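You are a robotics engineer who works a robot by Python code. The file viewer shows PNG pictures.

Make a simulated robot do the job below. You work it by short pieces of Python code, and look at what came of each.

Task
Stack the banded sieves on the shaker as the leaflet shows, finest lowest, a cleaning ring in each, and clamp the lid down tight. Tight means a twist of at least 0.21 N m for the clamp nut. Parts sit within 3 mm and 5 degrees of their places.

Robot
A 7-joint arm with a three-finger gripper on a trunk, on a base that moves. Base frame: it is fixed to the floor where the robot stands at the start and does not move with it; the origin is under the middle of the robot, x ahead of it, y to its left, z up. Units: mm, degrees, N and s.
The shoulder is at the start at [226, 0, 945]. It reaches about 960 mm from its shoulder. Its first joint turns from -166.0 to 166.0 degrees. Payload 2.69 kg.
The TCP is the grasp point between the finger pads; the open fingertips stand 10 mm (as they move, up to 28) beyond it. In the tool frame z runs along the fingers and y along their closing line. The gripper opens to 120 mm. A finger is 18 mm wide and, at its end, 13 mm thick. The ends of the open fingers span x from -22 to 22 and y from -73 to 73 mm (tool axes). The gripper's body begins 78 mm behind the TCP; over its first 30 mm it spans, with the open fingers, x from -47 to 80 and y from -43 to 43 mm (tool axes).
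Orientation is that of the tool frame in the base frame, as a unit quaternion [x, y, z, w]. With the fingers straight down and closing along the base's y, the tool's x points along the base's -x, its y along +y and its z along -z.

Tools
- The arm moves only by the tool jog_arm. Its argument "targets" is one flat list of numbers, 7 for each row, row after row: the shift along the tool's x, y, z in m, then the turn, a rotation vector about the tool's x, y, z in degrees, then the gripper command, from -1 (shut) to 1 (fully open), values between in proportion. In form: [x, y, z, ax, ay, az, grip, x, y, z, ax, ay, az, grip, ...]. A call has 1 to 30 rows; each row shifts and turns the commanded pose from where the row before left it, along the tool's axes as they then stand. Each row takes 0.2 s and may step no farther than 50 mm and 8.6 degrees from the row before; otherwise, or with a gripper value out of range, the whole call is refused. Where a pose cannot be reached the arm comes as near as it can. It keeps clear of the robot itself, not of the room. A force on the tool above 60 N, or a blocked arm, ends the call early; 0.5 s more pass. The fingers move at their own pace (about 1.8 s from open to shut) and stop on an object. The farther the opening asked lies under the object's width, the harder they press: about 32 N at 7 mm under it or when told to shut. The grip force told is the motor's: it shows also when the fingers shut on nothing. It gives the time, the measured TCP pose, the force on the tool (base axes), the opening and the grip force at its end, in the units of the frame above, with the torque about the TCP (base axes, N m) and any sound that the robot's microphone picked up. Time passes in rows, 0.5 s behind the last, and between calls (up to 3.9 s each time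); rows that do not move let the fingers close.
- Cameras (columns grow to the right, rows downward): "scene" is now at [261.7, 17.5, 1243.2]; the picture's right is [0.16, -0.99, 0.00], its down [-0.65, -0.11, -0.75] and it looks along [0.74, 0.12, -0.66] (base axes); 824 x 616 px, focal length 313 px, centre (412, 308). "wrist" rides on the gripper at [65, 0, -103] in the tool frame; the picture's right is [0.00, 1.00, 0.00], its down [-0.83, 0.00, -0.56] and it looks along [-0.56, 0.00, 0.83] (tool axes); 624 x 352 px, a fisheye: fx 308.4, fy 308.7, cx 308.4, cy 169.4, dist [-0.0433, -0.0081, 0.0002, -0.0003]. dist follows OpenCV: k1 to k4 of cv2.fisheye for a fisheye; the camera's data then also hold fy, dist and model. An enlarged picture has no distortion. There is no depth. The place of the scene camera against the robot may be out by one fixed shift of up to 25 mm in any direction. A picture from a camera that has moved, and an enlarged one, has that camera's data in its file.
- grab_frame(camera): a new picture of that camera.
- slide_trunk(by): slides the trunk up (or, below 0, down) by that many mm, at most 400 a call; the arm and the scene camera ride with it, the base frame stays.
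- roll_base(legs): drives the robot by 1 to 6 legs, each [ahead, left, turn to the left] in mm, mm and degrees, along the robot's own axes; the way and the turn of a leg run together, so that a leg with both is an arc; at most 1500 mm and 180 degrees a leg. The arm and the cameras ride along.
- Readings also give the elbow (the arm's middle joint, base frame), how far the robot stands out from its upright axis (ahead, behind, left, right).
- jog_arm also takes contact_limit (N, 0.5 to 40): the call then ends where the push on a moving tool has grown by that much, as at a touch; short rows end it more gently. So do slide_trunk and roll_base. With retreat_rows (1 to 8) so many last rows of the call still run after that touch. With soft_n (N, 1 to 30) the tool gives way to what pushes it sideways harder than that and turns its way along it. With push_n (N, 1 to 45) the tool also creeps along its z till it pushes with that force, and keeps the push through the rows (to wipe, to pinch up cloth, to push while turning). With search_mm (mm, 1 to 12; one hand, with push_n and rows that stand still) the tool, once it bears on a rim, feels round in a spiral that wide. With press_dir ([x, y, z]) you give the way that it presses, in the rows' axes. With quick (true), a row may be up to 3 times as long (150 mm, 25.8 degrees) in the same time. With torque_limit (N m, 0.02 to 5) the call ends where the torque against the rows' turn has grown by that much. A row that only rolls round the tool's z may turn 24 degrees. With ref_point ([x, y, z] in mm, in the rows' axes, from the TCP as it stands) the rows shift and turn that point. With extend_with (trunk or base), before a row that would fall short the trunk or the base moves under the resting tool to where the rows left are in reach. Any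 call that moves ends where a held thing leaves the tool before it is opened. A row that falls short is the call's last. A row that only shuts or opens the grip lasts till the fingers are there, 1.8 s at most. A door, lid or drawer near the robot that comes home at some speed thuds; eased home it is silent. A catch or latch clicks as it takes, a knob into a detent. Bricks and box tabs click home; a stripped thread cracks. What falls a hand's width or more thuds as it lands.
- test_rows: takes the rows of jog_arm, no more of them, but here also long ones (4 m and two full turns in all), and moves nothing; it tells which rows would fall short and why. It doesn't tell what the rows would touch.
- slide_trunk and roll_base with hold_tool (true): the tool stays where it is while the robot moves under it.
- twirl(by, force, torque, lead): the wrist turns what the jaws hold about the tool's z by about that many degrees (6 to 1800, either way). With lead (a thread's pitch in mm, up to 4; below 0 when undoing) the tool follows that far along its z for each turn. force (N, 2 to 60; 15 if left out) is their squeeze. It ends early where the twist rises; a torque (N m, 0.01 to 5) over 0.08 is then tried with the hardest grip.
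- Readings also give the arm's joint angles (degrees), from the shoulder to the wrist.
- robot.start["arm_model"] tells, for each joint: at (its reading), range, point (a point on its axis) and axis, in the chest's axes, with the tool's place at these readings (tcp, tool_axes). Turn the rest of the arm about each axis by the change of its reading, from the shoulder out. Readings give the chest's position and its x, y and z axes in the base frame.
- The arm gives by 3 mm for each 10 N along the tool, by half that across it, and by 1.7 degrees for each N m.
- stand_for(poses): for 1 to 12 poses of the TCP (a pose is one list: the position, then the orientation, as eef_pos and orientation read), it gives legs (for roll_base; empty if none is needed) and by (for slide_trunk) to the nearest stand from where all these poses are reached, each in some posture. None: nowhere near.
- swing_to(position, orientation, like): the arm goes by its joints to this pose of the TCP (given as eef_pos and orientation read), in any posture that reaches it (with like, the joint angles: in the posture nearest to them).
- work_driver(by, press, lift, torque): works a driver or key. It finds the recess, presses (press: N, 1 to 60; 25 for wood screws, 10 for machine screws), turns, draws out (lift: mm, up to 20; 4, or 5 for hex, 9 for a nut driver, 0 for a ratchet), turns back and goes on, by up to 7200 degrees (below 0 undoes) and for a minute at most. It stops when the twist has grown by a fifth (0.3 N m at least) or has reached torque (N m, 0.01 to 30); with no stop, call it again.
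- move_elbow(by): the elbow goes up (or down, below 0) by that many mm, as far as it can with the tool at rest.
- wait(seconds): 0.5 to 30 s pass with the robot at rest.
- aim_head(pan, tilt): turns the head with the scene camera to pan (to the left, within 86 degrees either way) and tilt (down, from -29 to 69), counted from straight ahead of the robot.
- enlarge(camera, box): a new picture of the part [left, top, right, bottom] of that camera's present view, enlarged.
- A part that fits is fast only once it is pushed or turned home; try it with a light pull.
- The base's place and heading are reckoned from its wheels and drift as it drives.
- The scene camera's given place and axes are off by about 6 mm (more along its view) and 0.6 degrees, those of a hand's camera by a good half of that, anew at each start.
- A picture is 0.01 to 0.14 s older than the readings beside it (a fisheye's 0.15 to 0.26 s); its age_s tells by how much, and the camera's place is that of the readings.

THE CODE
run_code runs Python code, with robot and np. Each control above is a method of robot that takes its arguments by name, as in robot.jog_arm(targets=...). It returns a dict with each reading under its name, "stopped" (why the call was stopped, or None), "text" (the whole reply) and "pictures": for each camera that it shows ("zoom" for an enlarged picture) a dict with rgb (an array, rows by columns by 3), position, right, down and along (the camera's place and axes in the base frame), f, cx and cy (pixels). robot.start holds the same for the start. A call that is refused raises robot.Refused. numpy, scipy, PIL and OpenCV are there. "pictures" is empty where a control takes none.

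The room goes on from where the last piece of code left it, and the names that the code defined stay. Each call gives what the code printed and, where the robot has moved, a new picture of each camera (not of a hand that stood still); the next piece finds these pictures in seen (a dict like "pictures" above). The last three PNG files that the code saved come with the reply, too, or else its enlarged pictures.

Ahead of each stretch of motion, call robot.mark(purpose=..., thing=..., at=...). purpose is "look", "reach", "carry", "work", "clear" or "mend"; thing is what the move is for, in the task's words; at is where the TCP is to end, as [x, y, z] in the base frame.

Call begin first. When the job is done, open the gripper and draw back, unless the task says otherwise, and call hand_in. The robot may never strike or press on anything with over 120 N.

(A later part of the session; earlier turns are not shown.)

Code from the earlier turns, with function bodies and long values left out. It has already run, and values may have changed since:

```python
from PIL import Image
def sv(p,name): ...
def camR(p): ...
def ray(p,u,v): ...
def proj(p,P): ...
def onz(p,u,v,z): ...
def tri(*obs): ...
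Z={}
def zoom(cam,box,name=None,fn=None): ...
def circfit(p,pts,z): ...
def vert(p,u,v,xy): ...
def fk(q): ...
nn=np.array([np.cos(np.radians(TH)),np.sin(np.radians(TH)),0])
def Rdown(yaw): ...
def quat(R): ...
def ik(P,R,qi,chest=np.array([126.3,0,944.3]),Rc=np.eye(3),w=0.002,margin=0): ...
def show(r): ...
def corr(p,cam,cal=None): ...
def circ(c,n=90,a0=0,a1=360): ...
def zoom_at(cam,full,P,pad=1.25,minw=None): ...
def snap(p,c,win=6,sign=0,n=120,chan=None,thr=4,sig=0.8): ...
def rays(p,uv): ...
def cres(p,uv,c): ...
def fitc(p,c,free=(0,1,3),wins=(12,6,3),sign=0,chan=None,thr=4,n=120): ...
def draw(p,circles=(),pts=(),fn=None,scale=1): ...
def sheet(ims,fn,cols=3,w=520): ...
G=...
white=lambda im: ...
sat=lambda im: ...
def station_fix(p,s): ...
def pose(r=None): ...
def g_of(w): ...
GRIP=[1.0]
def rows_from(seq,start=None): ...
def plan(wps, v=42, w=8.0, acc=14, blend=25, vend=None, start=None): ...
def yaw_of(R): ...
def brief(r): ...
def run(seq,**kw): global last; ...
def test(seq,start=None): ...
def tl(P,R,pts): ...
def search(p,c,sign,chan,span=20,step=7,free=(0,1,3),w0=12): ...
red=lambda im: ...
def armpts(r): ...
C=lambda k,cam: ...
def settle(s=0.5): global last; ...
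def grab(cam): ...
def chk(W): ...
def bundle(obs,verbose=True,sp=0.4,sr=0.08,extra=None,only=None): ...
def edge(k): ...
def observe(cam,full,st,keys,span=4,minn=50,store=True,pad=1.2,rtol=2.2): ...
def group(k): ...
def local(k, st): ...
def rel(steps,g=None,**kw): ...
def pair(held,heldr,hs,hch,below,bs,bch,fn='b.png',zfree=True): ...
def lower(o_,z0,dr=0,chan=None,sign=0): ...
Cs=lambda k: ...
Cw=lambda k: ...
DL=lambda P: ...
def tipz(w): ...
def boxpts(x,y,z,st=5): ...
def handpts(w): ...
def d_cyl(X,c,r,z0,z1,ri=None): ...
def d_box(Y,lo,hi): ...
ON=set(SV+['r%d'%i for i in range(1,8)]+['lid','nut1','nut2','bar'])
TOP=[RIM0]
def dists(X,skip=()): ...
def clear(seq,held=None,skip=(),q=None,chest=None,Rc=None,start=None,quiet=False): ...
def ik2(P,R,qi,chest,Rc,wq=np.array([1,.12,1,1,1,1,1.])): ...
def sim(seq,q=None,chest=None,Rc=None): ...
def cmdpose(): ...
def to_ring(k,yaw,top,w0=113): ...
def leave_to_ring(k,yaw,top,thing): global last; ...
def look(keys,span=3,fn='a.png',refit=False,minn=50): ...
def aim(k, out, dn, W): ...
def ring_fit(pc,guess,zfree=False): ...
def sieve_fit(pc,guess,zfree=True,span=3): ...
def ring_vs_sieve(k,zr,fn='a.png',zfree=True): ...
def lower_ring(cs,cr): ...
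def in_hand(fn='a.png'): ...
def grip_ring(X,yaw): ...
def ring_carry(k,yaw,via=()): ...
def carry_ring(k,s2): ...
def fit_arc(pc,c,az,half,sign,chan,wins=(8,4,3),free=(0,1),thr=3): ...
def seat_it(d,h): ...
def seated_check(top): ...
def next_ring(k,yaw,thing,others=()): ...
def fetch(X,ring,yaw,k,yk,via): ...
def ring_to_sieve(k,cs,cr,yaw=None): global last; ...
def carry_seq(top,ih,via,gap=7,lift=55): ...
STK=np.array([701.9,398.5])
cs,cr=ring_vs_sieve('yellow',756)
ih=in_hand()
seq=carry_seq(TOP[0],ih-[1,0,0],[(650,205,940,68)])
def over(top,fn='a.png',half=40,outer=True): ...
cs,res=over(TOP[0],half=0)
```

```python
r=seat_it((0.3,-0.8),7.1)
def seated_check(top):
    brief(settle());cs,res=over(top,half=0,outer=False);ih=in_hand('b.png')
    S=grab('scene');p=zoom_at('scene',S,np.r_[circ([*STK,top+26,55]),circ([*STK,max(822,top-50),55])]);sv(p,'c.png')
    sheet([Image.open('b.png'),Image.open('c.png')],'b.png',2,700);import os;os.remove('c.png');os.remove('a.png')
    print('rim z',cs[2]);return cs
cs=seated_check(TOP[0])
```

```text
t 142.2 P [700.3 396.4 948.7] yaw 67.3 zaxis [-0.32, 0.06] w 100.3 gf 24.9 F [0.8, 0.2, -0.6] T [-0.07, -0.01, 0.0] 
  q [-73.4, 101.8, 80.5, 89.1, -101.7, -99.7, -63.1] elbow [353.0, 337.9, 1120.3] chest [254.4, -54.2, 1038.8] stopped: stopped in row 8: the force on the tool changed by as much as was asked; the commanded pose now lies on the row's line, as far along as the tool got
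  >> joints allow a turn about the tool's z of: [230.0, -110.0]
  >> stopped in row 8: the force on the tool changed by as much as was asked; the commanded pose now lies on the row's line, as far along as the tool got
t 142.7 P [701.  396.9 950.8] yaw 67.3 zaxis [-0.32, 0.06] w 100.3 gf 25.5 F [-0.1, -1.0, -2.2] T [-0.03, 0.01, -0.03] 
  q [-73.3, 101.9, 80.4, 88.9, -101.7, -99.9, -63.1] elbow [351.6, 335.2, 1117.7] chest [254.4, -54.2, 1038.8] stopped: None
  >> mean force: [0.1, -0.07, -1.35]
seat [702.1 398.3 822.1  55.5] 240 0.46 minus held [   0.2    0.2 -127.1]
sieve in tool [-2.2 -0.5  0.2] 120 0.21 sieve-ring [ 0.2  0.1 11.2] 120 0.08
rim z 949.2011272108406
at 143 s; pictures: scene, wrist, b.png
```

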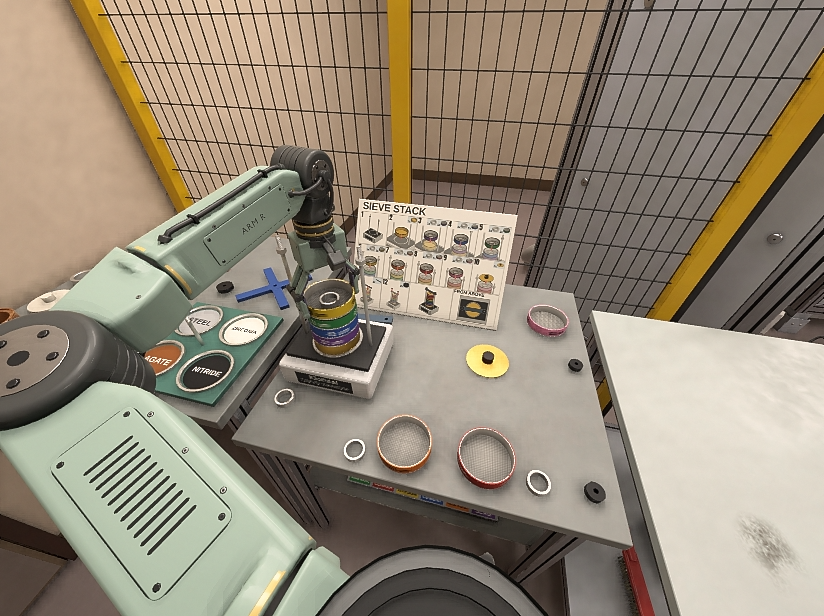

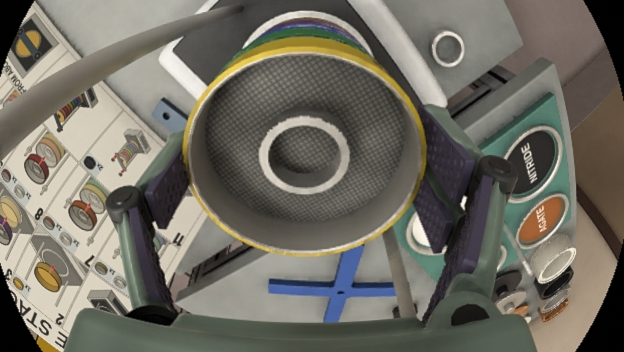

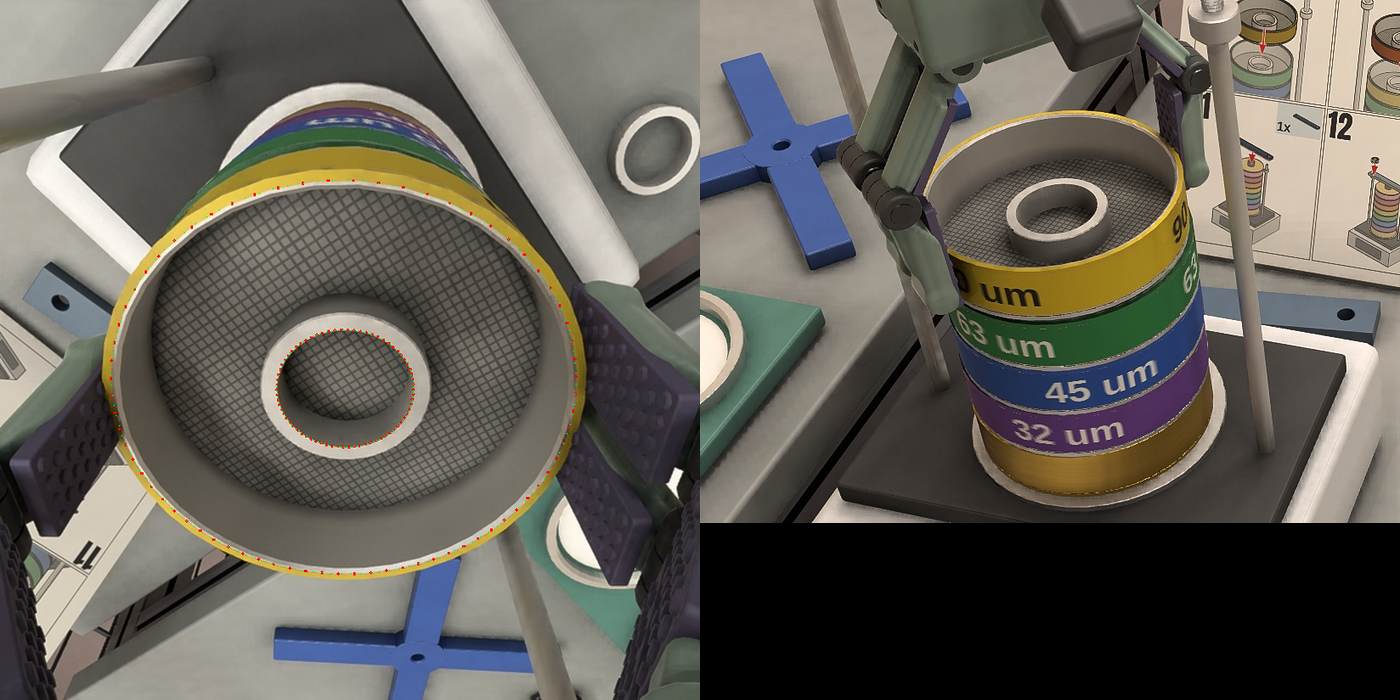

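```python
r=rel([(0,0,-2.2)]);brief(settle())
TOP[0]=948.3
X=next_ring('r6',27,'yellow sieve')
S=grab('scene');sv(zoom_at('scene',S,np.r_[circ([*STK,TOP[0],55]),circ([*STK,850,55])]),'b.png')
```

```text
t 143.1 P [700.9 396.  948.1] yaw 67.2 zaxis [-0.32, 0.06] w 100.3 gf 25.0 F [0.5, -0.6, -0.8] T [-0.01, -0.04, -0.01] 
  q [-73.4, 101.6, 80.4, 89.0, -101.6, -99.7, -63.0] elbow [353.4, 335.7, 1118.8] chest [254.4, -54.2, 1038.9] stopped: None
  >> joints allow a turn about the tool's z of: [230.0, -110.0]
t 143.7 P [700.9 396.1 948.1] yaw 67.2 zaxis [-0.32, 0.06] w 100.3 gf 24.9 F [0.6, -0.5, 0.2] T [-0.04, -0.08, 0.0] 
  q [-73.4, 101.6, 80.4, 89.0, -101.6, -99.7, -63.0] elbow [353.4, 335.7, 1118.8] chest [254.4, -54.2, 1038.9] stopped: None
  >> mean force: [0.16, -0.9, -0.08]
17 rows; hand [('stack', (5.0, 0)), ('rodR', (11.2, 1)), ('shaker', (16.1, 16)), ('rodL', (17.9, 0)), ('r6', (23.5, 16))] 
   arm [('rodL', (78, 16)), ('stack', (92, 16)), ('rodR', (102, 0))] ikerr 0.2 end q [-94.9 100.8  99.1 104.2 -98.5 -78.7 -12.8] elbow [ 219.1  315.4 1101.1]
every row is in reach
t 148.3 P [552.3 437.8 800. ] yaw 27.1 zaxis [-0.06, -0.25] w 56.0 gf 0.0 F [-0.6, 0.8, 1.0] T [0.01, 0.01, 0.01] 
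  q [-96.0, 89.6, 90.2, 103.9, -89.8, -90.0, -13.2] elbow [213.2, 315.3, 1037.5] chest [254.4, -54.2, 1038.9] stopped: None
  >> joints allow a turn about the tool's z of: [180.0, -160.0]
t 148.8 P [552.4 437.7 800. ] yaw 27.1 zaxis [0.05, -0.22] w 56.0 gf 0.0 F [0.1, 0.5, -0.6] T [0.0, 0.02, 0.02] 
  q [-96.0, 89.6, 90.2, 103.9, -89.8, -90.0, -13.2] elbow [212.0, 317.1, 1037.9] chest [254.4, -54.2, 1038.9] stopped: None
  >> mean force: [-0.34, -0.06, 0.13]
r6 wrist [553.9 435.4 750.7  19.9] was [553.8 436.1 750.7  19.9] 109 0.43 
cam - reading [-0.1 -1.  -0.5]
r6 seen [554.1 436.  750.5] map [553.8 436.1 750.7]
at 149 s; pictures: scene, wrist, a.png, b.png
```

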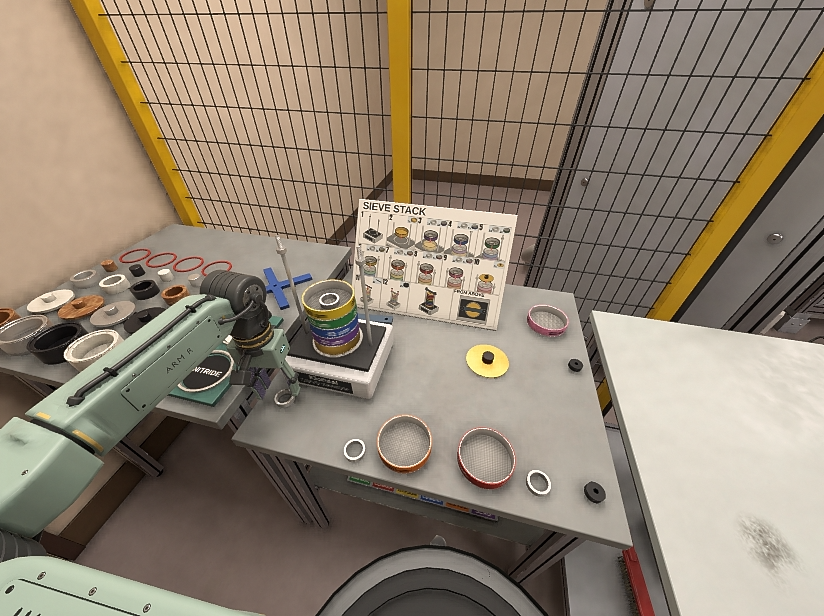

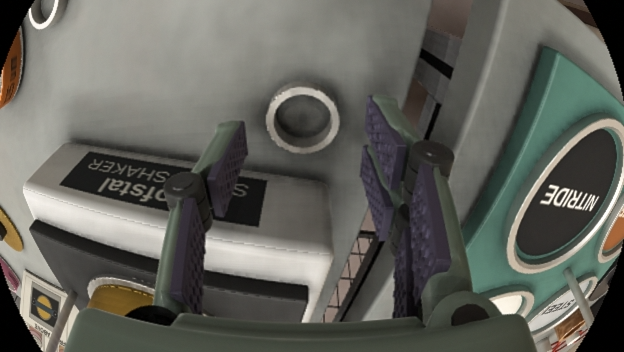

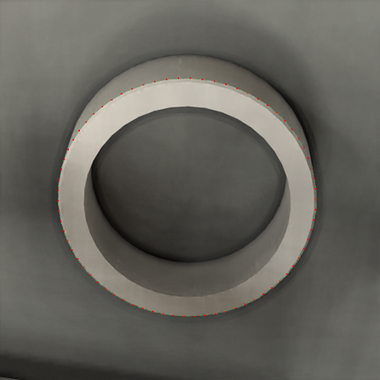

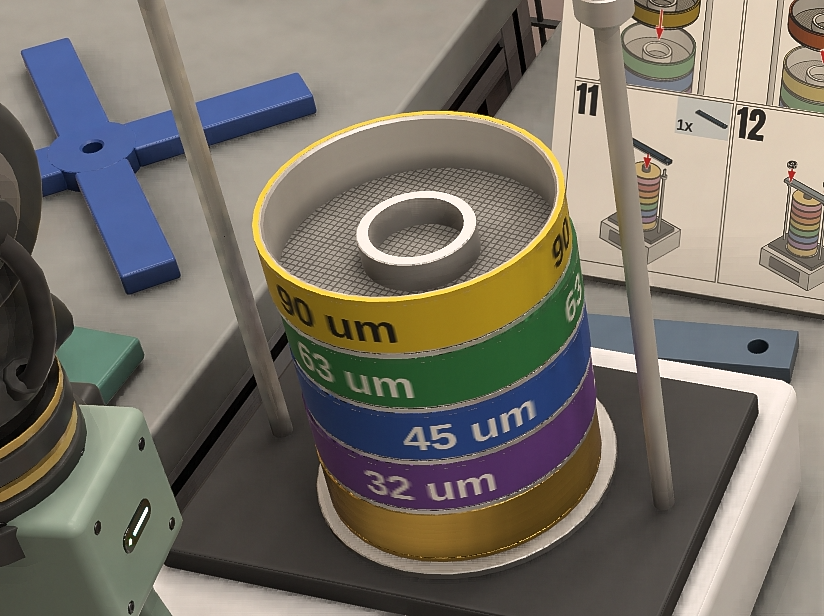

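```python
cs,cr=fetch(X,'r6',27,'orange',78,[(565,310,826,45)])
```

```text
t 150.9 P [554.2 434.8 770.2] yaw 27.1 zaxis [0.14, 0.39] w 38.0 gf 12.3 F [0.2, -0.2, -0.4] T [0.03, 0.02, 0.02] 
  q [-96.1, 87.1, 92.7, 104.6, -86.1, -87.9, -13.9] elbow [209.6, 316.5, 1020.3] chest [254.4, -54.2, 1038.9] stopped: None
  >> mean force: [-0.19, 0.11, 0.1]
  >> joints allow a turn about the tool's z of: [180.0, -160.0]
11 rows; hand [('shaker', (13.9, 0)), ('orange', (16.7, 9)), ('stack', (36.9, 3)), ('r4', (37.4, 8)), ('rodL', (70.9, 1))] 
   arm [('stack', (79, 0)), ('rodL', (79, 1)), ('rodR', (106, 5))] ikerr 0.2 end q [ -83.2   87.2   87.3  140.7  -90.3  -93.8 -113.7] elbow [ 288.5  339.5 1023.1]
every row is in reach
t 153.6 P [602.  157.7 811.7] yaw 77.9 zaxis [-0.23, 0.11] w 38.0 gf 12.6 F [-0.2, 0.1, -0.1] T [0.01, -0.04, 0.02] 
  q [-83.0, 92.5, 89.3, 140.6, -92.2, -88.6, -113.8] elbow [288.3, 343.7, 1052.4] chest [254.3, -54.2, 1038.9] stopped: None
  >> joints allow a turn about the tool's z of: [280.0, -60.0]
t 154.1 P [602.1 157.8 811.6] yaw 77.9 zaxis [-0.23, 0.11] w 38.0 gf 11.7 F [0.7, 0.5, -0.6] T [-0.01, 0.02, 0.04] 
  q [-83.0, 92.5, 89.3, 140.6, -92.2, -88.6, -113.7] elbow [288.3, 343.7, 1052.4] chest [254.4, -54.2, 1038.9] stopped: None
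  >> mean force: [-0.01, -0.15, -0.07]
sieve [600.8 157.8 767.2  49.3] 91 0.27 ring [602.7 158.3 791.9  15.9] 101 0.28 sieve-ring [ -2.   -0.5 -24.7]
at 154 s; pictures: scene, wrist, a.png
```

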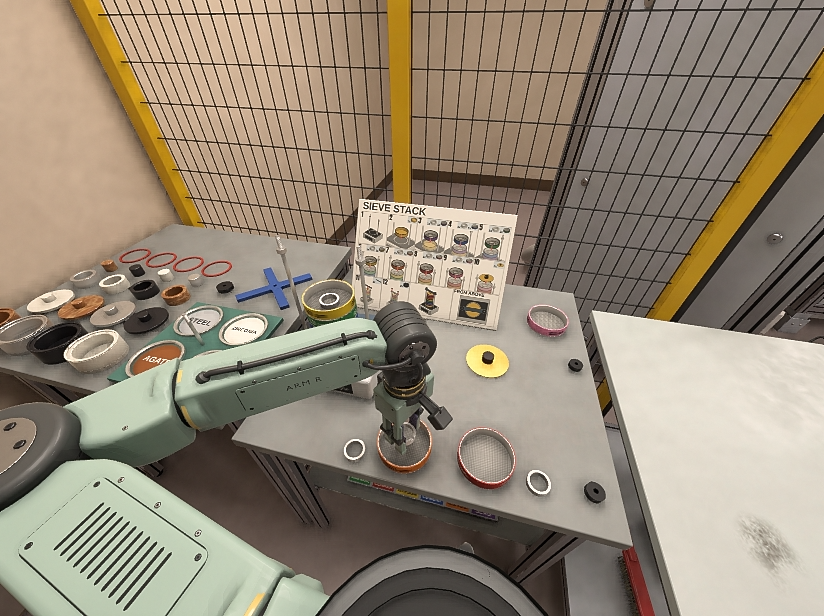

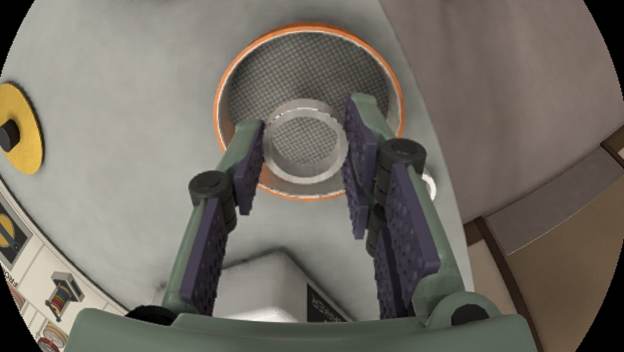

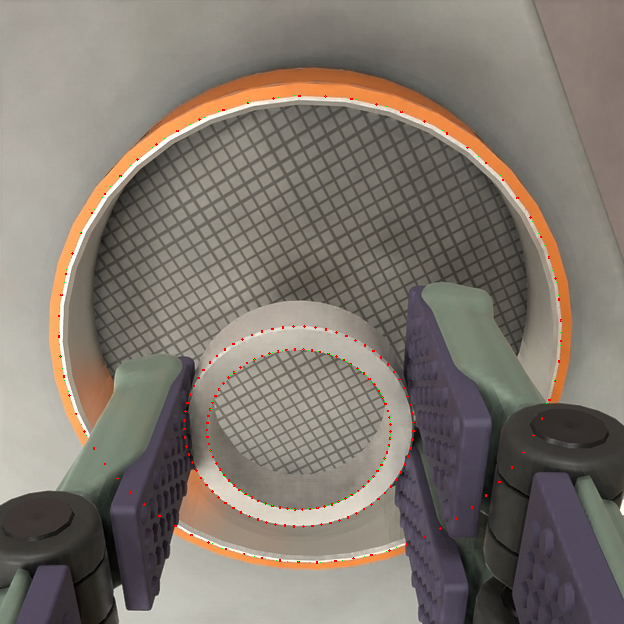

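```python
def ring_down(k,cs,cr):
    d=cs[:3]-cr[:3];h=-d[2]+11.3-1.3
    rel([(d[0]*.85,d[1]*.85,-h*.3),(0,0,-h*.4),(0,0,-h*.22),(0,0,-h*.08)]);brief(settle())
    cs,cr=ring_vs_sieve(k,756,fn='b.png');d=cs[:3]-cr[:3]
    assert np.hypot(d[0],d[1])<2.5 and 7<d[2]<12.2
    ring_to_sieve(k,cs,cr);brief(settle());ON.discard(k);return in_hand()
ih=ring_down('orange',cs,cr)
seq=carry_seq(TOP[0],ih-[1,0,0],[(590,250,950,72)])
clear(seq,held=(100,51.5,(ih[2],ih[2]+29)));test(seq)
```

```text
t 155.3 P [600.5 158.3 776.7] yaw 77.9 zaxis [-0.23, 0.11] w 38.0 gf 12.3 F [-0.7, 0.0, -1.2] T [-0.03, 0.02, 0.03] 
  q [-83.1, 89.9, 95.4, 140.6, -85.8, -86.8, -113.8] elbow [292.5, 339.0, 1036.4] chest [254.4, -54.2, 1038.9] stopped: None
  >> joints allow a turn about the tool's z of: [280.0, -60.0]
t 155.8 P [600.4 158.3 776.9] yaw 77.9 zaxis [-0.23, 0.11] w 38.0 gf 12.9 F [-0.1, -0.2, -0.7] T [-0.01, -0.01, -0.01] 
  q [-83.1, 89.9, 95.4, 140.6, -85.9, -86.8, -113.7] elbow [289.5, 342.1, 1036.4] chest [254.4, -54.2, 1038.9] stopped: None
  >> mean force: [0.38, 0.06, 0.14]
sieve [600.5 159.1 767.8  49.3] 84 0.24 ring [601.2 160.1 757.   15.9] 120 0.14 sieve-ring [-0.7 -1.  10.8]
t 158.6 P [599.3 155.9 806.8] yaw 77.9 zaxis [-0.14, 0.18] w 119.6 gf 0.0 F [-0.5, 0.3, -0.2] T [0.0, 0.0, 0.0] 
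  q [-83.4, 91.6, 89.9, 141.3, -91.1, -89.0, -113.9] elbow [291.3, 340.5, 1050.8] chest [254.4, -54.2, 1038.9] stopped: None
  >> mean force: [0.17, -0.12, -0.03]
  >> joints allow a turn about the tool's z of: [280.0, -60.0]
t 160.8 P [599.  156.7 770. ] yaw 77.9 zaxis [-0.32, 0.03] w 101.3 gf 31.4 F [-0.4, 0.8, 2.4] T [-0.01, 0.01, -0.02] 
  q [-83.1, 89.8, 96.2, 140.9, -85.1, -86.5, -114.0] elbow [286.0, 340.7, 1030.7] chest [254.4, -54.7, 1036.3] stopped: None
  >> mean force: [0.02, -0.1, 0.58]
  >> joints allow a turn about the tool's z of: [280.0, -60.0]
t 161.3 P [599.  156.7 770. ] yaw 77.9 zaxis [-0.32, 0.03] w 101.3 gf 31.3 F [0.0, -0.3, 2.3] T [-0.03, 0.01, 0.03] 
  q [-83.1, 89.8, 96.2, 140.9, -85.1, -86.5, -114.0] elbow [286.0, 340.7, 1030.7] chest [254.4, -54.7, 1036.2] stopped: None
  >> mean force: [-0.47, 0.02, 2.92]
sieve in tool [-1.7 -0.4  2.4] 120 0.18 sieve-ring [-0.5  0.5 11.2] 120 0.08
15 rows; hand [('stack', (7.4, 14)), ('rodR', (15.6, 11)), ('rodL', (21.9, 14)), ('r4', (23.0, 0)), ('shaker', (47.2, 4))] 
   arm [('rodL', (111, 14)), ('rodR', (117, 14)), ('stack', (175, 0))] ikerr 0.2 end q [ -68.6   93.5   65.8   85.5  -91.8 -114.4  -63.2] elbow [ 377.   341.1 1072.5]
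15 rows: every row is in reach
at 161 s; pictures: scene, wrist, b.png, a.png
```

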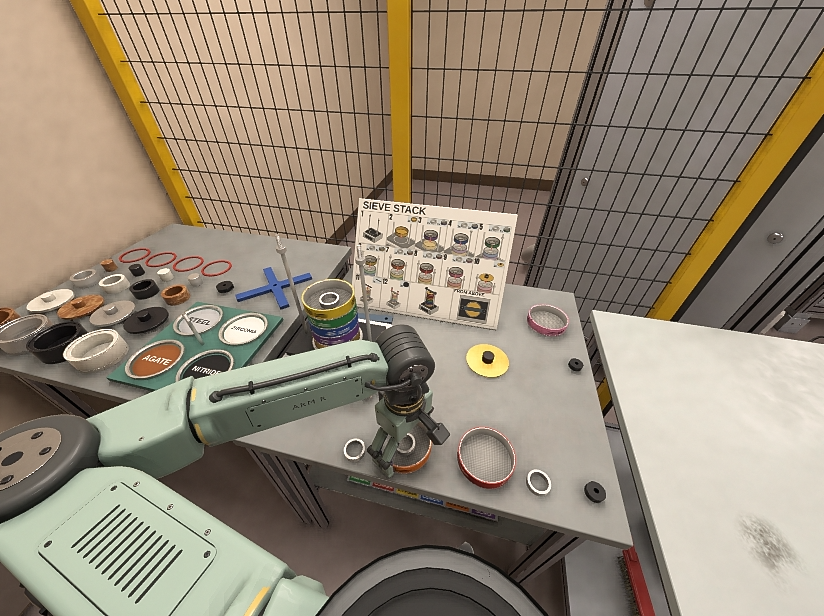

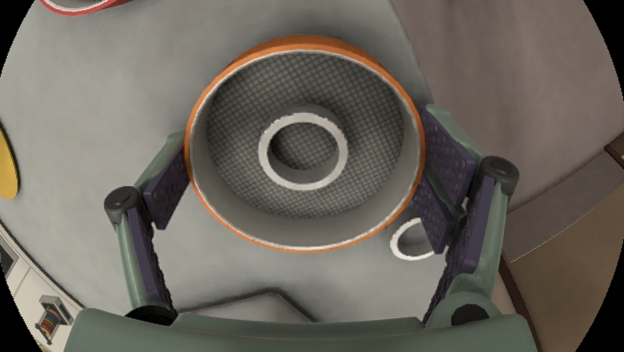

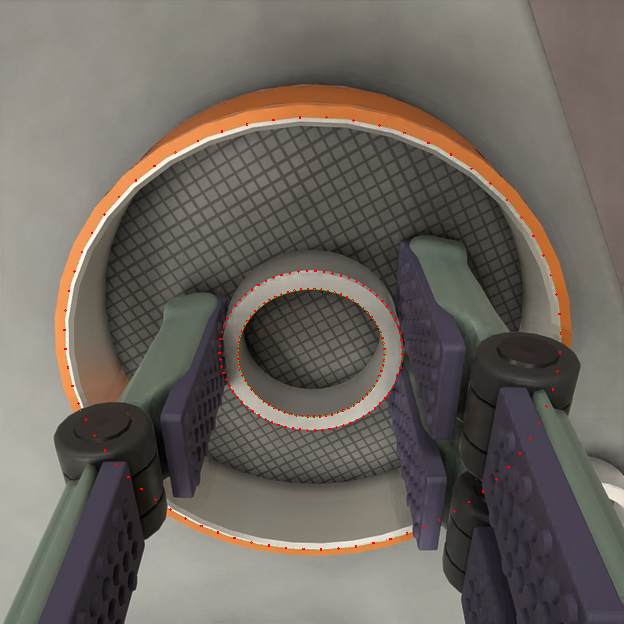

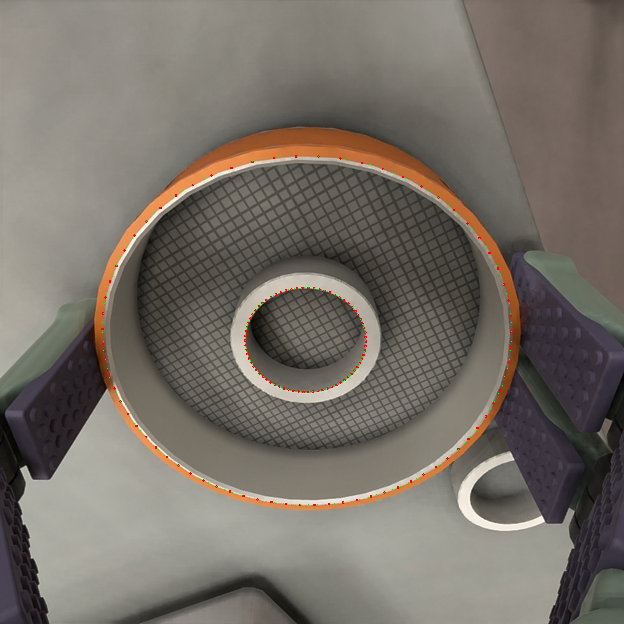

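```python
robot.mark(purpose='carry',thing='orange sieve',at=[*STK,TOP[0]+25+ih[2]])
seq=carry_seq(TOP[0],ih,[(590,250,950,72)])
r=run(seq);brief(settle());cs,res=over(TOP[0])
```

```text
t 164.6 P [700.8 400.5 987.5] yaw 67.4 zaxis [0.03, -0.25] w 101.3 gf 30.5 F [-0.6, -0.1, -2.0] T [-0.02, 0.01, 0.03] 
  q [-72.8, 106.8, 80.5, 85.1, -106.5, -100.6, -60.9] elbow [353.9, 328.0, 1146.3] chest [254.7, -54.5, 1036.8] stopped: None
  >> joints allow a turn about the tool's z of: [230.0, -110.0]
t 165.1 P [700.7 400.1 987.4] yaw 66.8 zaxis [0.16, -0.03] w 101.3 gf 30.9 F [0.5, 0.7, -1.3] T [0.01, 0.0, -0.02] 
  q [-72.9, 106.7, 80.4, 85.3, -106.3, -100.5, -60.5] elbow [353.9, 328.0, 1146.3] chest [256.2, -53.9, 1037.8] stopped: None
  >> mean force: [0.25, 0.21, -1.5]
seat [702.1 398.7 822.1  55.5] 238 0.32 minus held [  -0.3   -3.2 -162.4]
rim [701.6 399.1 948.3  49.3] 160 0.34 minus held [ -0.8  -2.8 -36.2]
rimout [701.4 399.5 948.3  51.7] 140 0.76 minus held [ -1.   -2.5 -36.2]
heldout [702.2 402.2 984.5  51.7] 110 0.84 minus held [-0.1  0.2  0. ]
at 165 s; pictures: scene, wrist, a.png
```

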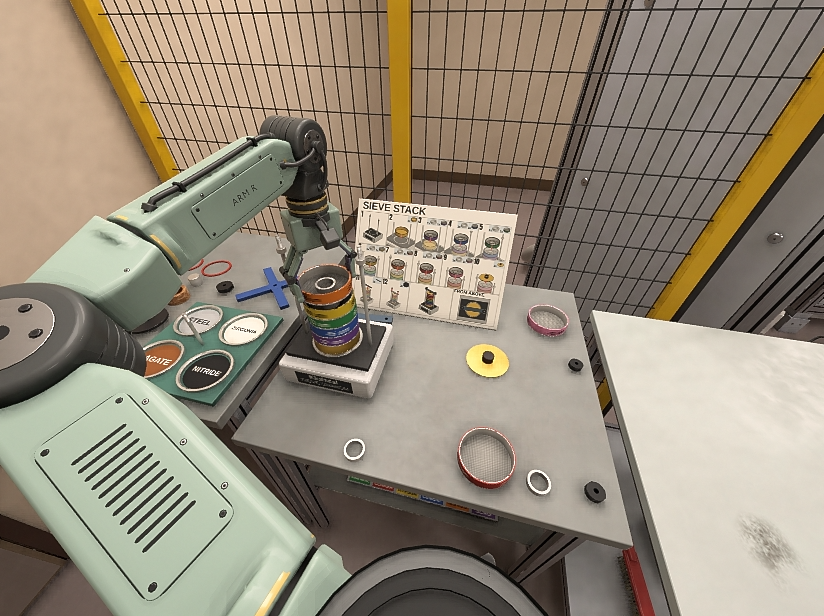

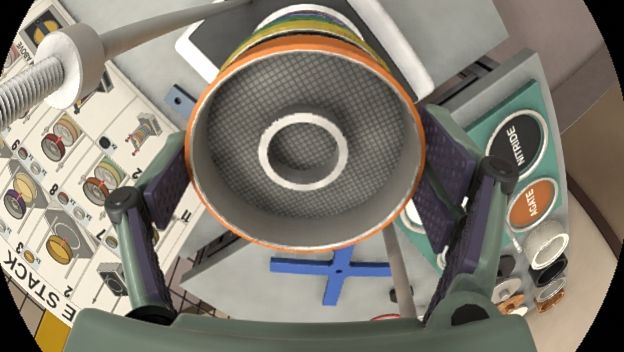

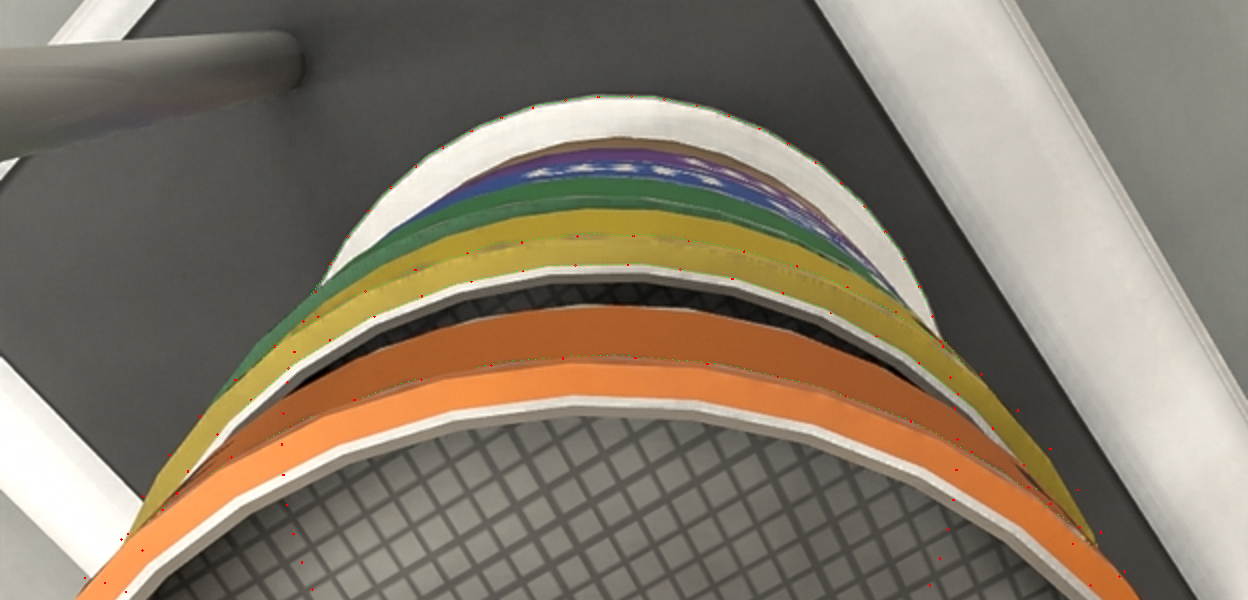

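```python
def seat_it(d,h):
    a=max(0,min(3,h-6.5))
    return rel([(d[0],d[1],-a),(0,0,-(h-a-3)),(0,0,-2),(0,0,-1.6),(0,0,-1.3),(0,0,-1.0)],contact_limit=9)
r=seat_it((-0.6,-2.3),11.2);cs=seated_check(TOP[0])
```

```text
t 166.5 P [700.8 398.  975.4] yaw 66.9 zaxis [-0.06, 0.1] w 101.3 gf 30.8 F [0.0, -0.3, 4.8] T [0.07, 0.15, -0.01] 
  q [-73.2, 105.8, 80.9, 86.9, -105.4, -99.7, -61.4] elbow [352.9, 327.8, 1141.3] chest [256.0, -54.2, 1038.0] stopped: None
  >> joints allow a turn about the tool's z of: [230.0, -110.0]
t 167.0 P [700.8 398.  975.4] yaw 66.9 zaxis [-0.06, 0.1] w 101.3 gf 30.4 F [-0.1, 0.1, 4.1] T [0.07, 0.16, 0.01] 
  q [-73.2, 105.8, 80.9, 86.8, -105.4, -99.8, -61.4] elbow [352.9, 327.8, 1141.3] chest [256.0, -54.2, 1037.9] stopped: None
  >> mean force: [0.44, 0.01, 4.36]
seat [702.  398.6 822.1  55.5] 240 0.31 minus held [   0.4   -0.9 -150.8]
sieve in tool [-1.3 -0.3  2.7] 120 0.25 sieve-ring [-0.5  0.5 11.3] 120 0.08
rim z 972.8636204065616
at 167 s; pictures: scene, wrist, b.png
```

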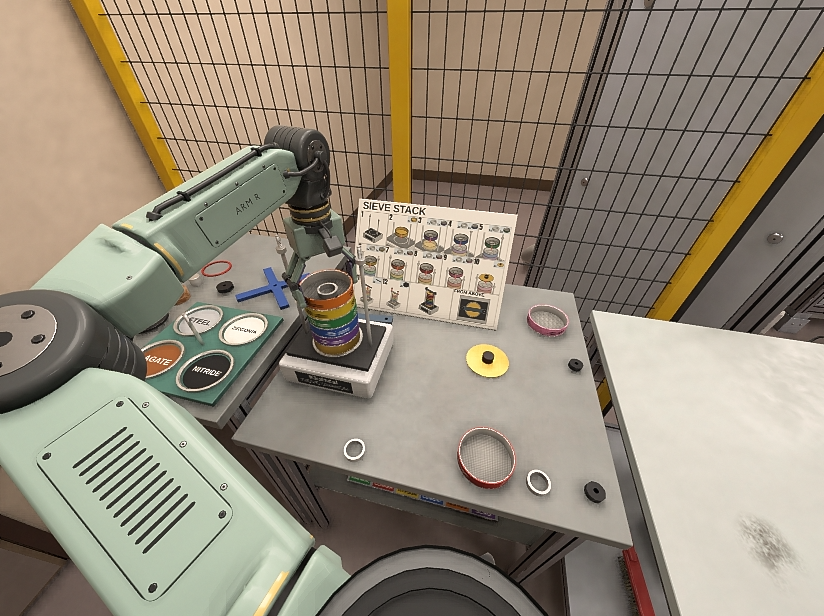

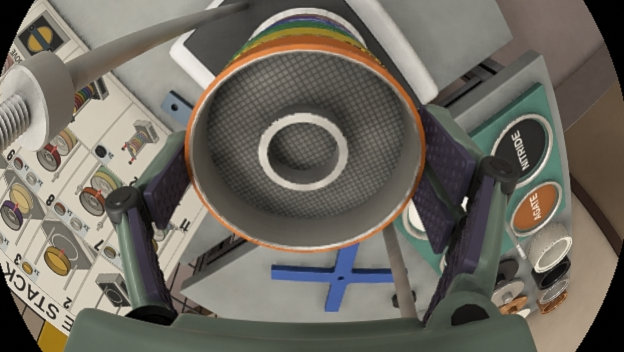

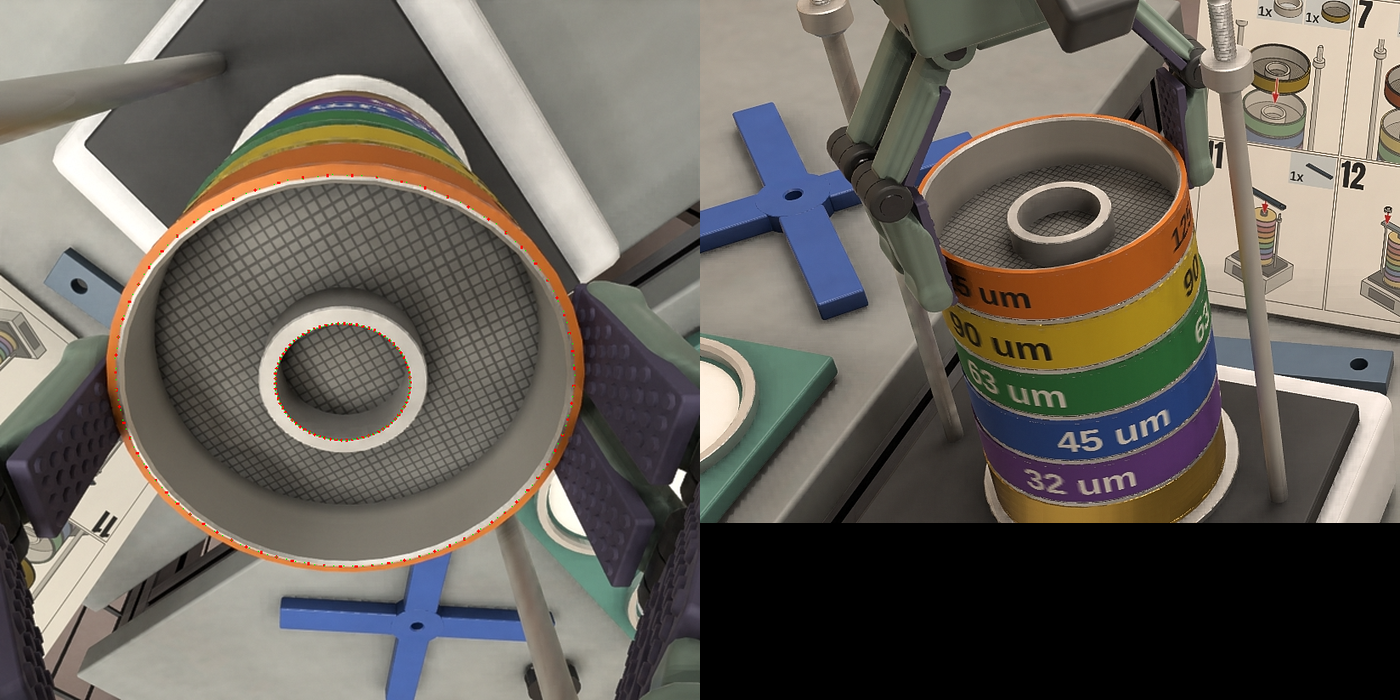

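```python
TOP[0]=973.1
def to_ring(k,yaw,top,w0=113):
    P,R=cmdpose();c=G[k];zc=top+36;y0=yaw_of(R)
    seq=[(P+[0,0,1],R,g_of(w0))]
    GRIP[0]=g_of(w0)
    out=np.r_[STK,0]-95*nn
    wps=[([P[0],P[1],zc],Rdown(max(y0,76)),g_of(w0),20),([out[0],out[1],zc+2],Rdown(max(y0,76)),g_of(75),36),([c[0],c[1],max(zc-120,835)],Rdown(yaw),g_of(58),42),([c[0],c[1],800],Rdown(yaw),g_of(56),32)]
    return seq+plan(wps,blend=16,start=(seq[0][0],R))
g0=GRIP[0];seq=to_ring('r4',62,TOP[0]);GRIP[0]=g0
clear(seq[1:],start=seq[0][:2]);test(seq[1:],cmdpose())
```

```text
14 rows; hand [('stack', (4.1, 0)), ('rodR', (19.3, 0)), ('rodL', (21.6, 0)), ('r4', (23.5, 13)), ('shaker', (69.7, 13))] 
   arm [('rodL', (122, 0)), ('rodR', (124, 0)), ('stack', (146, 13))] ikerr 0.2 end q [-99.2 105.4  96.4 139.2 -95.5 -74.3 -78.6] elbow [ 199.9  299.5 1129.7]
14 rows: every row is in reach
at 167 s; pictures: scene, wrist
```

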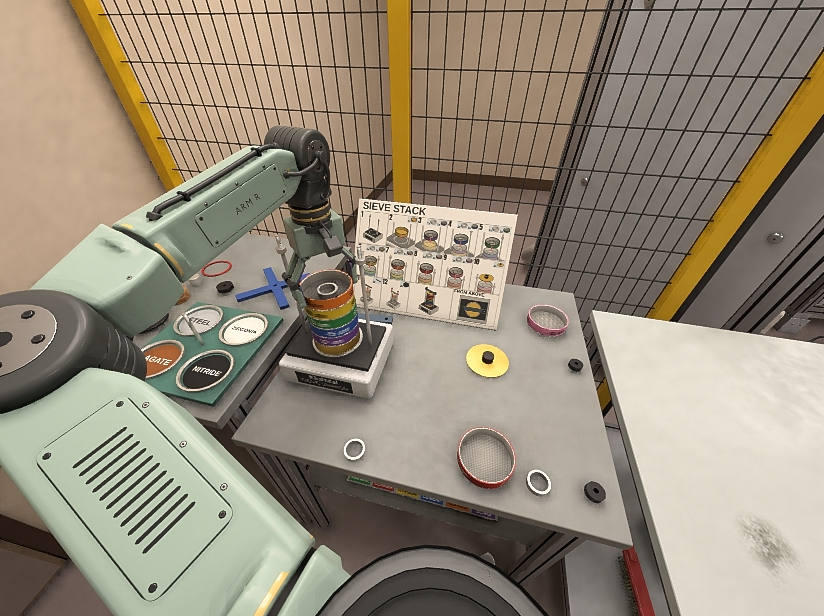

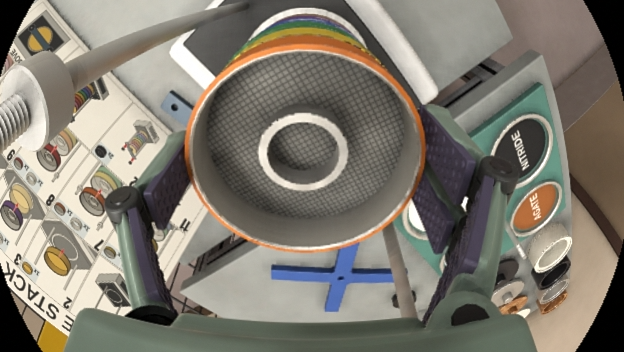

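```python
X=next_ring('r4',62,'orange sieve')
```

```text
14 rows; hand [('stack', (4.1, 0)), ('rodR', (19.3, 0)), ('rodL', (21.6, 0)), ('r4', (23.5, 13)), ('shaker', (69.7, 13))] 
   arm [('rodL', (122, 0)), ('rodR', (124, 0)), ('stack', (146, 13))] ikerr 0.2 end q [-99.2 105.4  96.4 139.2 -95.5 -74.3 -78.6] elbow [ 199.9  299.5 1129.7]
every row is in reach
t 172.4 P [543.8 231.5 798.1] yaw 62.3 zaxis [-0.04, -0.16] w 56.3 gf 0.0 F [-0.5, 0.1, 0.0] T [-0.02, -0.01, 0.0] 
  q [-99.8, 93.2, 92.1, 139.3, -90.6, -86.2, -79.9] elbow [187.7, 305.7, 1056.3] chest [256.2, -54.0, 1037.8] stopped: None
  >> joints allow a turn about the tool's z of: [250.0, -90.0]
t 172.9 P [543.8 231.6 798.2] yaw 62.3 zaxis [-0.04, -0.16] w 56.3 gf 0.1 F [0.5, 0.7, 0.6] T [0.02, 0.0, -0.03] 
  q [-99.8, 93.2, 92.1, 139.3, -90.6, -86.2, -79.9] elbow [187.7, 305.7, 1056.3] chest [256.2, -54.0, 1037.8] stopped: None
  >> mean force: [0.11, -0.47, -0.56]
r4 wrist [543.7 234.  750.7  19.9] was [543.  234.2 750.7  19.9] 109 0.26 
cam - reading [-0.3  0.7 -1.1]
r4 seen [543.9 233.8 751. ] map [543.  234.2 750.7]
at 173 s; pictures: scene, wrist, a.png
```

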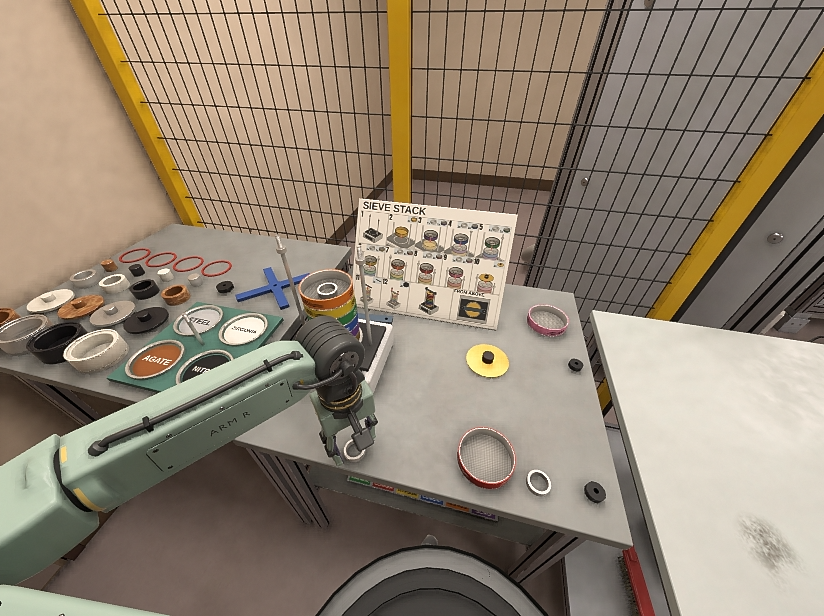

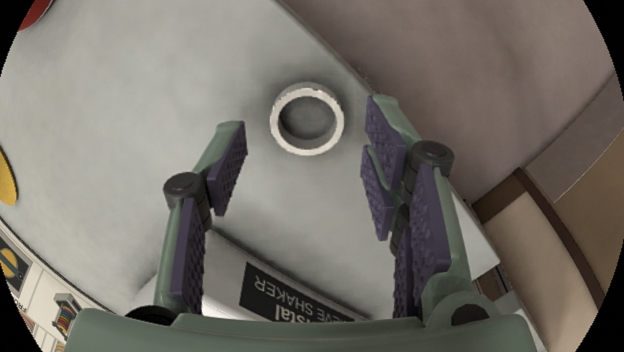

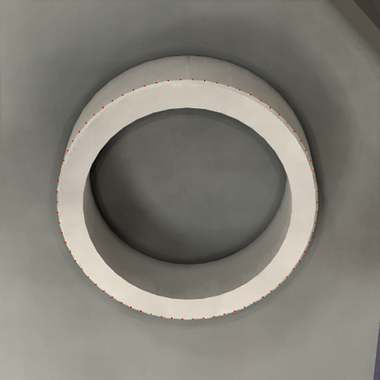

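```python
cs,cr=fetch(X,'r4',62,'red',62,[(618,135,822,62)])
```

```text
t 175.0 P [543.9 234.3 769.8] yaw 61.8 zaxis [0.16, -0.04] w 38.5 gf 15.7 F [0.2, -0.4, 0.1] T [0.0, 0.01, 0.01] 
  q [-99.7, 91.0, 96.8, 138.7, -85.4, -84.5, -79.3] elbow [191.4, 308.8, 1040.0] chest [256.2, -54.0, 1037.8] stopped: None
  >> mean force: [0.24, 0.15, -0.38]
  >> joints allow a turn about the tool's z of: [250.0, -90.0]
10 rows; hand [('red', (16.3, 8)), ('shaker', (62.7, 0)), ('r7', (63.4, 9)), ('stack', (121.9, 0)), ('rodR', (138.1, 3))] 
   arm [('stack', (140, 0)), ('rodR', (147, 2)), ('shaker', (187, 0))] ikerr 0.2 end q [ -54.9   91.2   88.5  140.7  -91.9  -90.  -126.1] elbow [ 466.5  325.1 1045.9]
every row is in reach
t 177.4 P [655.9  18.3 812.3] yaw 61.8 zaxis [0.16, -0.04] w 38.5 gf 15.3 F [-0.2, -0.2, -0.2] T [0.02, 0.0, 0.0] 
  q [-55.0, 96.2, 89.9, 140.6, -93.8, -85.2, -125.5] elbow [465.6, 322.1, 1073.7] chest [254.5, -54.7, 1036.8] stopped: None
  >> joints allow a turn about the tool's z of: [290.0, -50.0]
t 177.9 P [655.8  18.5 812.4] yaw 61.8 zaxis [0.31, -0.08] w 38.5 gf 15.0 F [-0.3, 0.3, 0.0] T [-0.01, 0.04, 0.03] 
  q [-55.1, 96.2, 89.9, 140.6, -93.8, -85.2, -125.4] elbow [462.5, 325.6, 1074.3] chest [254.5, -54.7, 1036.8] stopped: None
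  >> mean force: [0.36, -0.03, 0.11]
sieve [653.7  17.2 768.1  49.3] 91 0.27 ring [654.3  18.5 794.9  15.9] 113 0.23 sieve-ring [ -0.7  -1.3 -26.8]
at 178 s; pictures: scene, wrist, a.png
```

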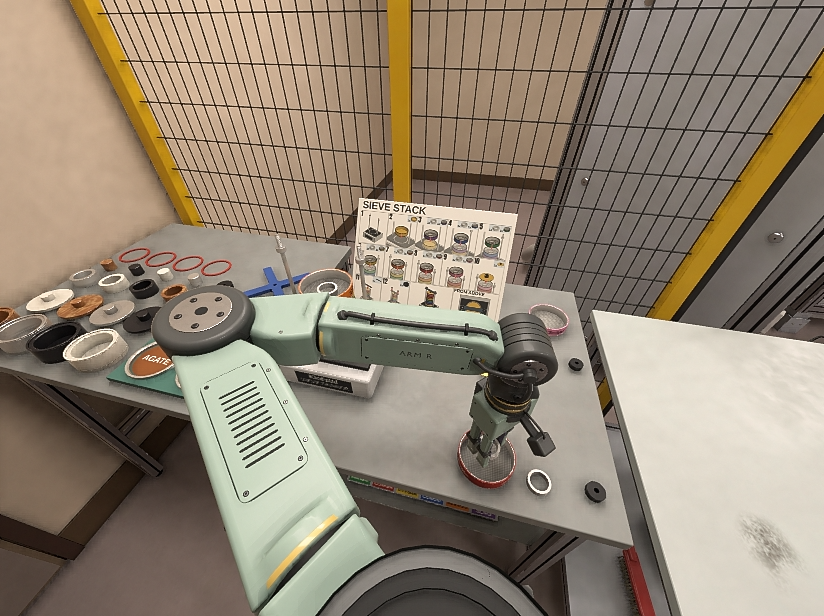

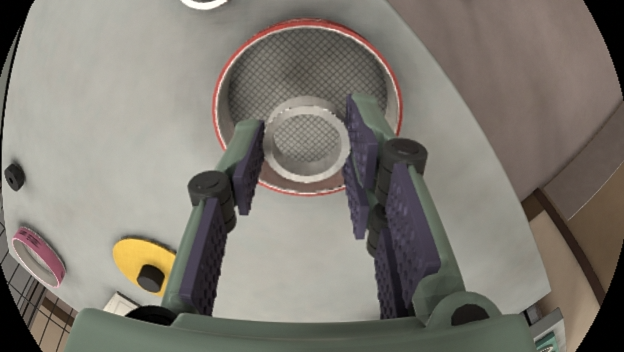

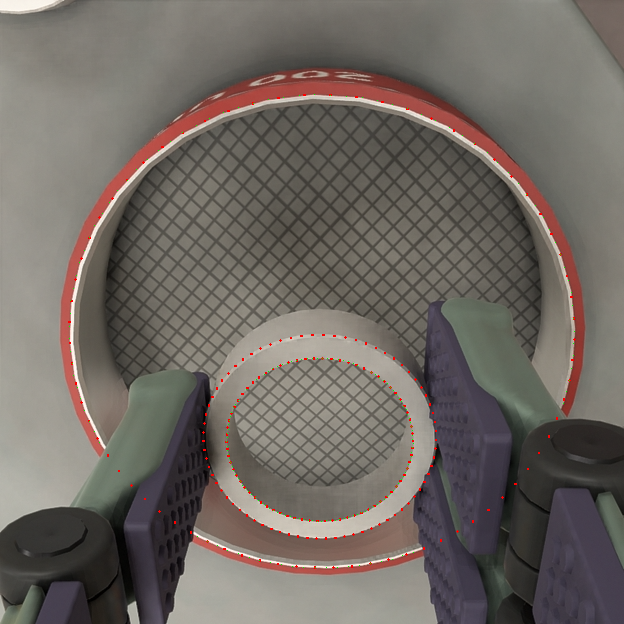

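```python
ih=ring_down('red',cs,cr)
YP=78
seq=carry_seq(TOP[0],ih,[(615,190,975,72)])
clear(seq,held=(100,51.5,(ih[2],ih[2]+29)));test(seq)
```

```text
t 179.0 P [655.7  16.5 775.4] yaw 62.1 zaxis [0.0, 0.0] w 38.5 gf 14.8 F [0.6, 0.3, -1.0] T [0.01, -0.01, 0.0] 
  q [-54.1, 93.5, 96.3, 140.4, -87.2, -83.3, -126.6] elbow [469.5, 322.5, 1053.8] chest [254.5, -54.7, 1036.8] stopped: None
  >> joints allow a turn about the tool's z of: [290.0, -40.0]
t 179.5 P [655.6  16.4 775.6] yaw 62.1 zaxis [0.06, -0.1] w 38.5 gf 14.8 F [0.2, 0.8, 0.0] T [-0.02, 0.01, 0.0] 
  q [-54.2, 93.5, 96.3, 140.4, -87.3, -83.3, -126.6] elbow [469.5, 322.5, 1053.8] chest [254.5, -54.7, 1036.8] stopped: None
  >> mean force: [-0.31, 0.19, -0.05]
sieve [655.1  16.  768.3  49.3] 85 0.28 ring [655.8  15.8 757.7  15.9] 120 0.09 sieve-ring [-0.7  0.1 10.6]
t 182.8 P [654.1  17.8 806.3] yaw 62.1 zaxis [0.0, 0.0] w 119.9 gf 0.1 F [-0.1, -0.1, -0.1] T [-0.02, -0.01, 0.01] 
  q [-54.9, 95.5, 91.5, 140.9, -92.2, -84.8, -126.2] elbow [465.4, 326.1, 1071.5] chest [254.5, -53.4, 1038.0] stopped: None
  >> mean force: [0.09, -0.04, 0.13]
  >> joints allow a turn about the tool's z of: [290.0, -40.0]
t 185.6 P [653.8  16.2 768.2] yaw 62.1 zaxis [0.1, 0.06] w 101.4 gf 31.3 F [0.2, 0.1, 0.2] T [0.0, -0.04, -0.02] 
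  q [-54.2, 92.7, 97.8, 140.5, -85.6, -83.0, -126.8] elbow [467.2, 324.7, 1051.6] chest [254.4, -53.4, 1038.0] stopped: None
  >> mean force: [0.22, -0.01, 0.2]
  >> joints allow a turn about the tool's z of: [290.0, -40.0]
t 186.1 P [653.9  16.2 768.2] yaw 62.1 zaxis [0.1, 0.06] w 101.4 gf 31.0 F [-0.4, -0.2, -0.2] T [0.02, -0.02, 0.02] 
  q [-54.2, 92.7, 97.8, 140.5, -85.6, -83.0, -126.8] elbow [467.2, 324.7, 1051.6] chest [254.5, -53.4, 1038.0] stopped: None
  >> mean force: [-0.3, -0.49, 0.09]
sieve in tool [0.6 0.1 0.7] 120 0.25 sieve-ring [ 0.9 -1.  11.3] 120 0.1
19 rows; hand [('stack', (7.4, 18)), ('rodL', (21.3, 18)), ('rodR', (23.3, 18)), ('r7', (24.5, 0)), ('shaker', (118.5, 7))] 
   arm [('rodL', (127, 18)), ('rodR', (135, 18)), ('stack', (143, 0))] ikerr 0.1 end q [ -68.2   96.7   66.1   83.   -94.2 -114.5  -73.4] elbow [ 379.9  339.6 1094.1]
19 rows: every row is in reach
at 186 s; pictures: scene, wrist, b.png, a.png
```

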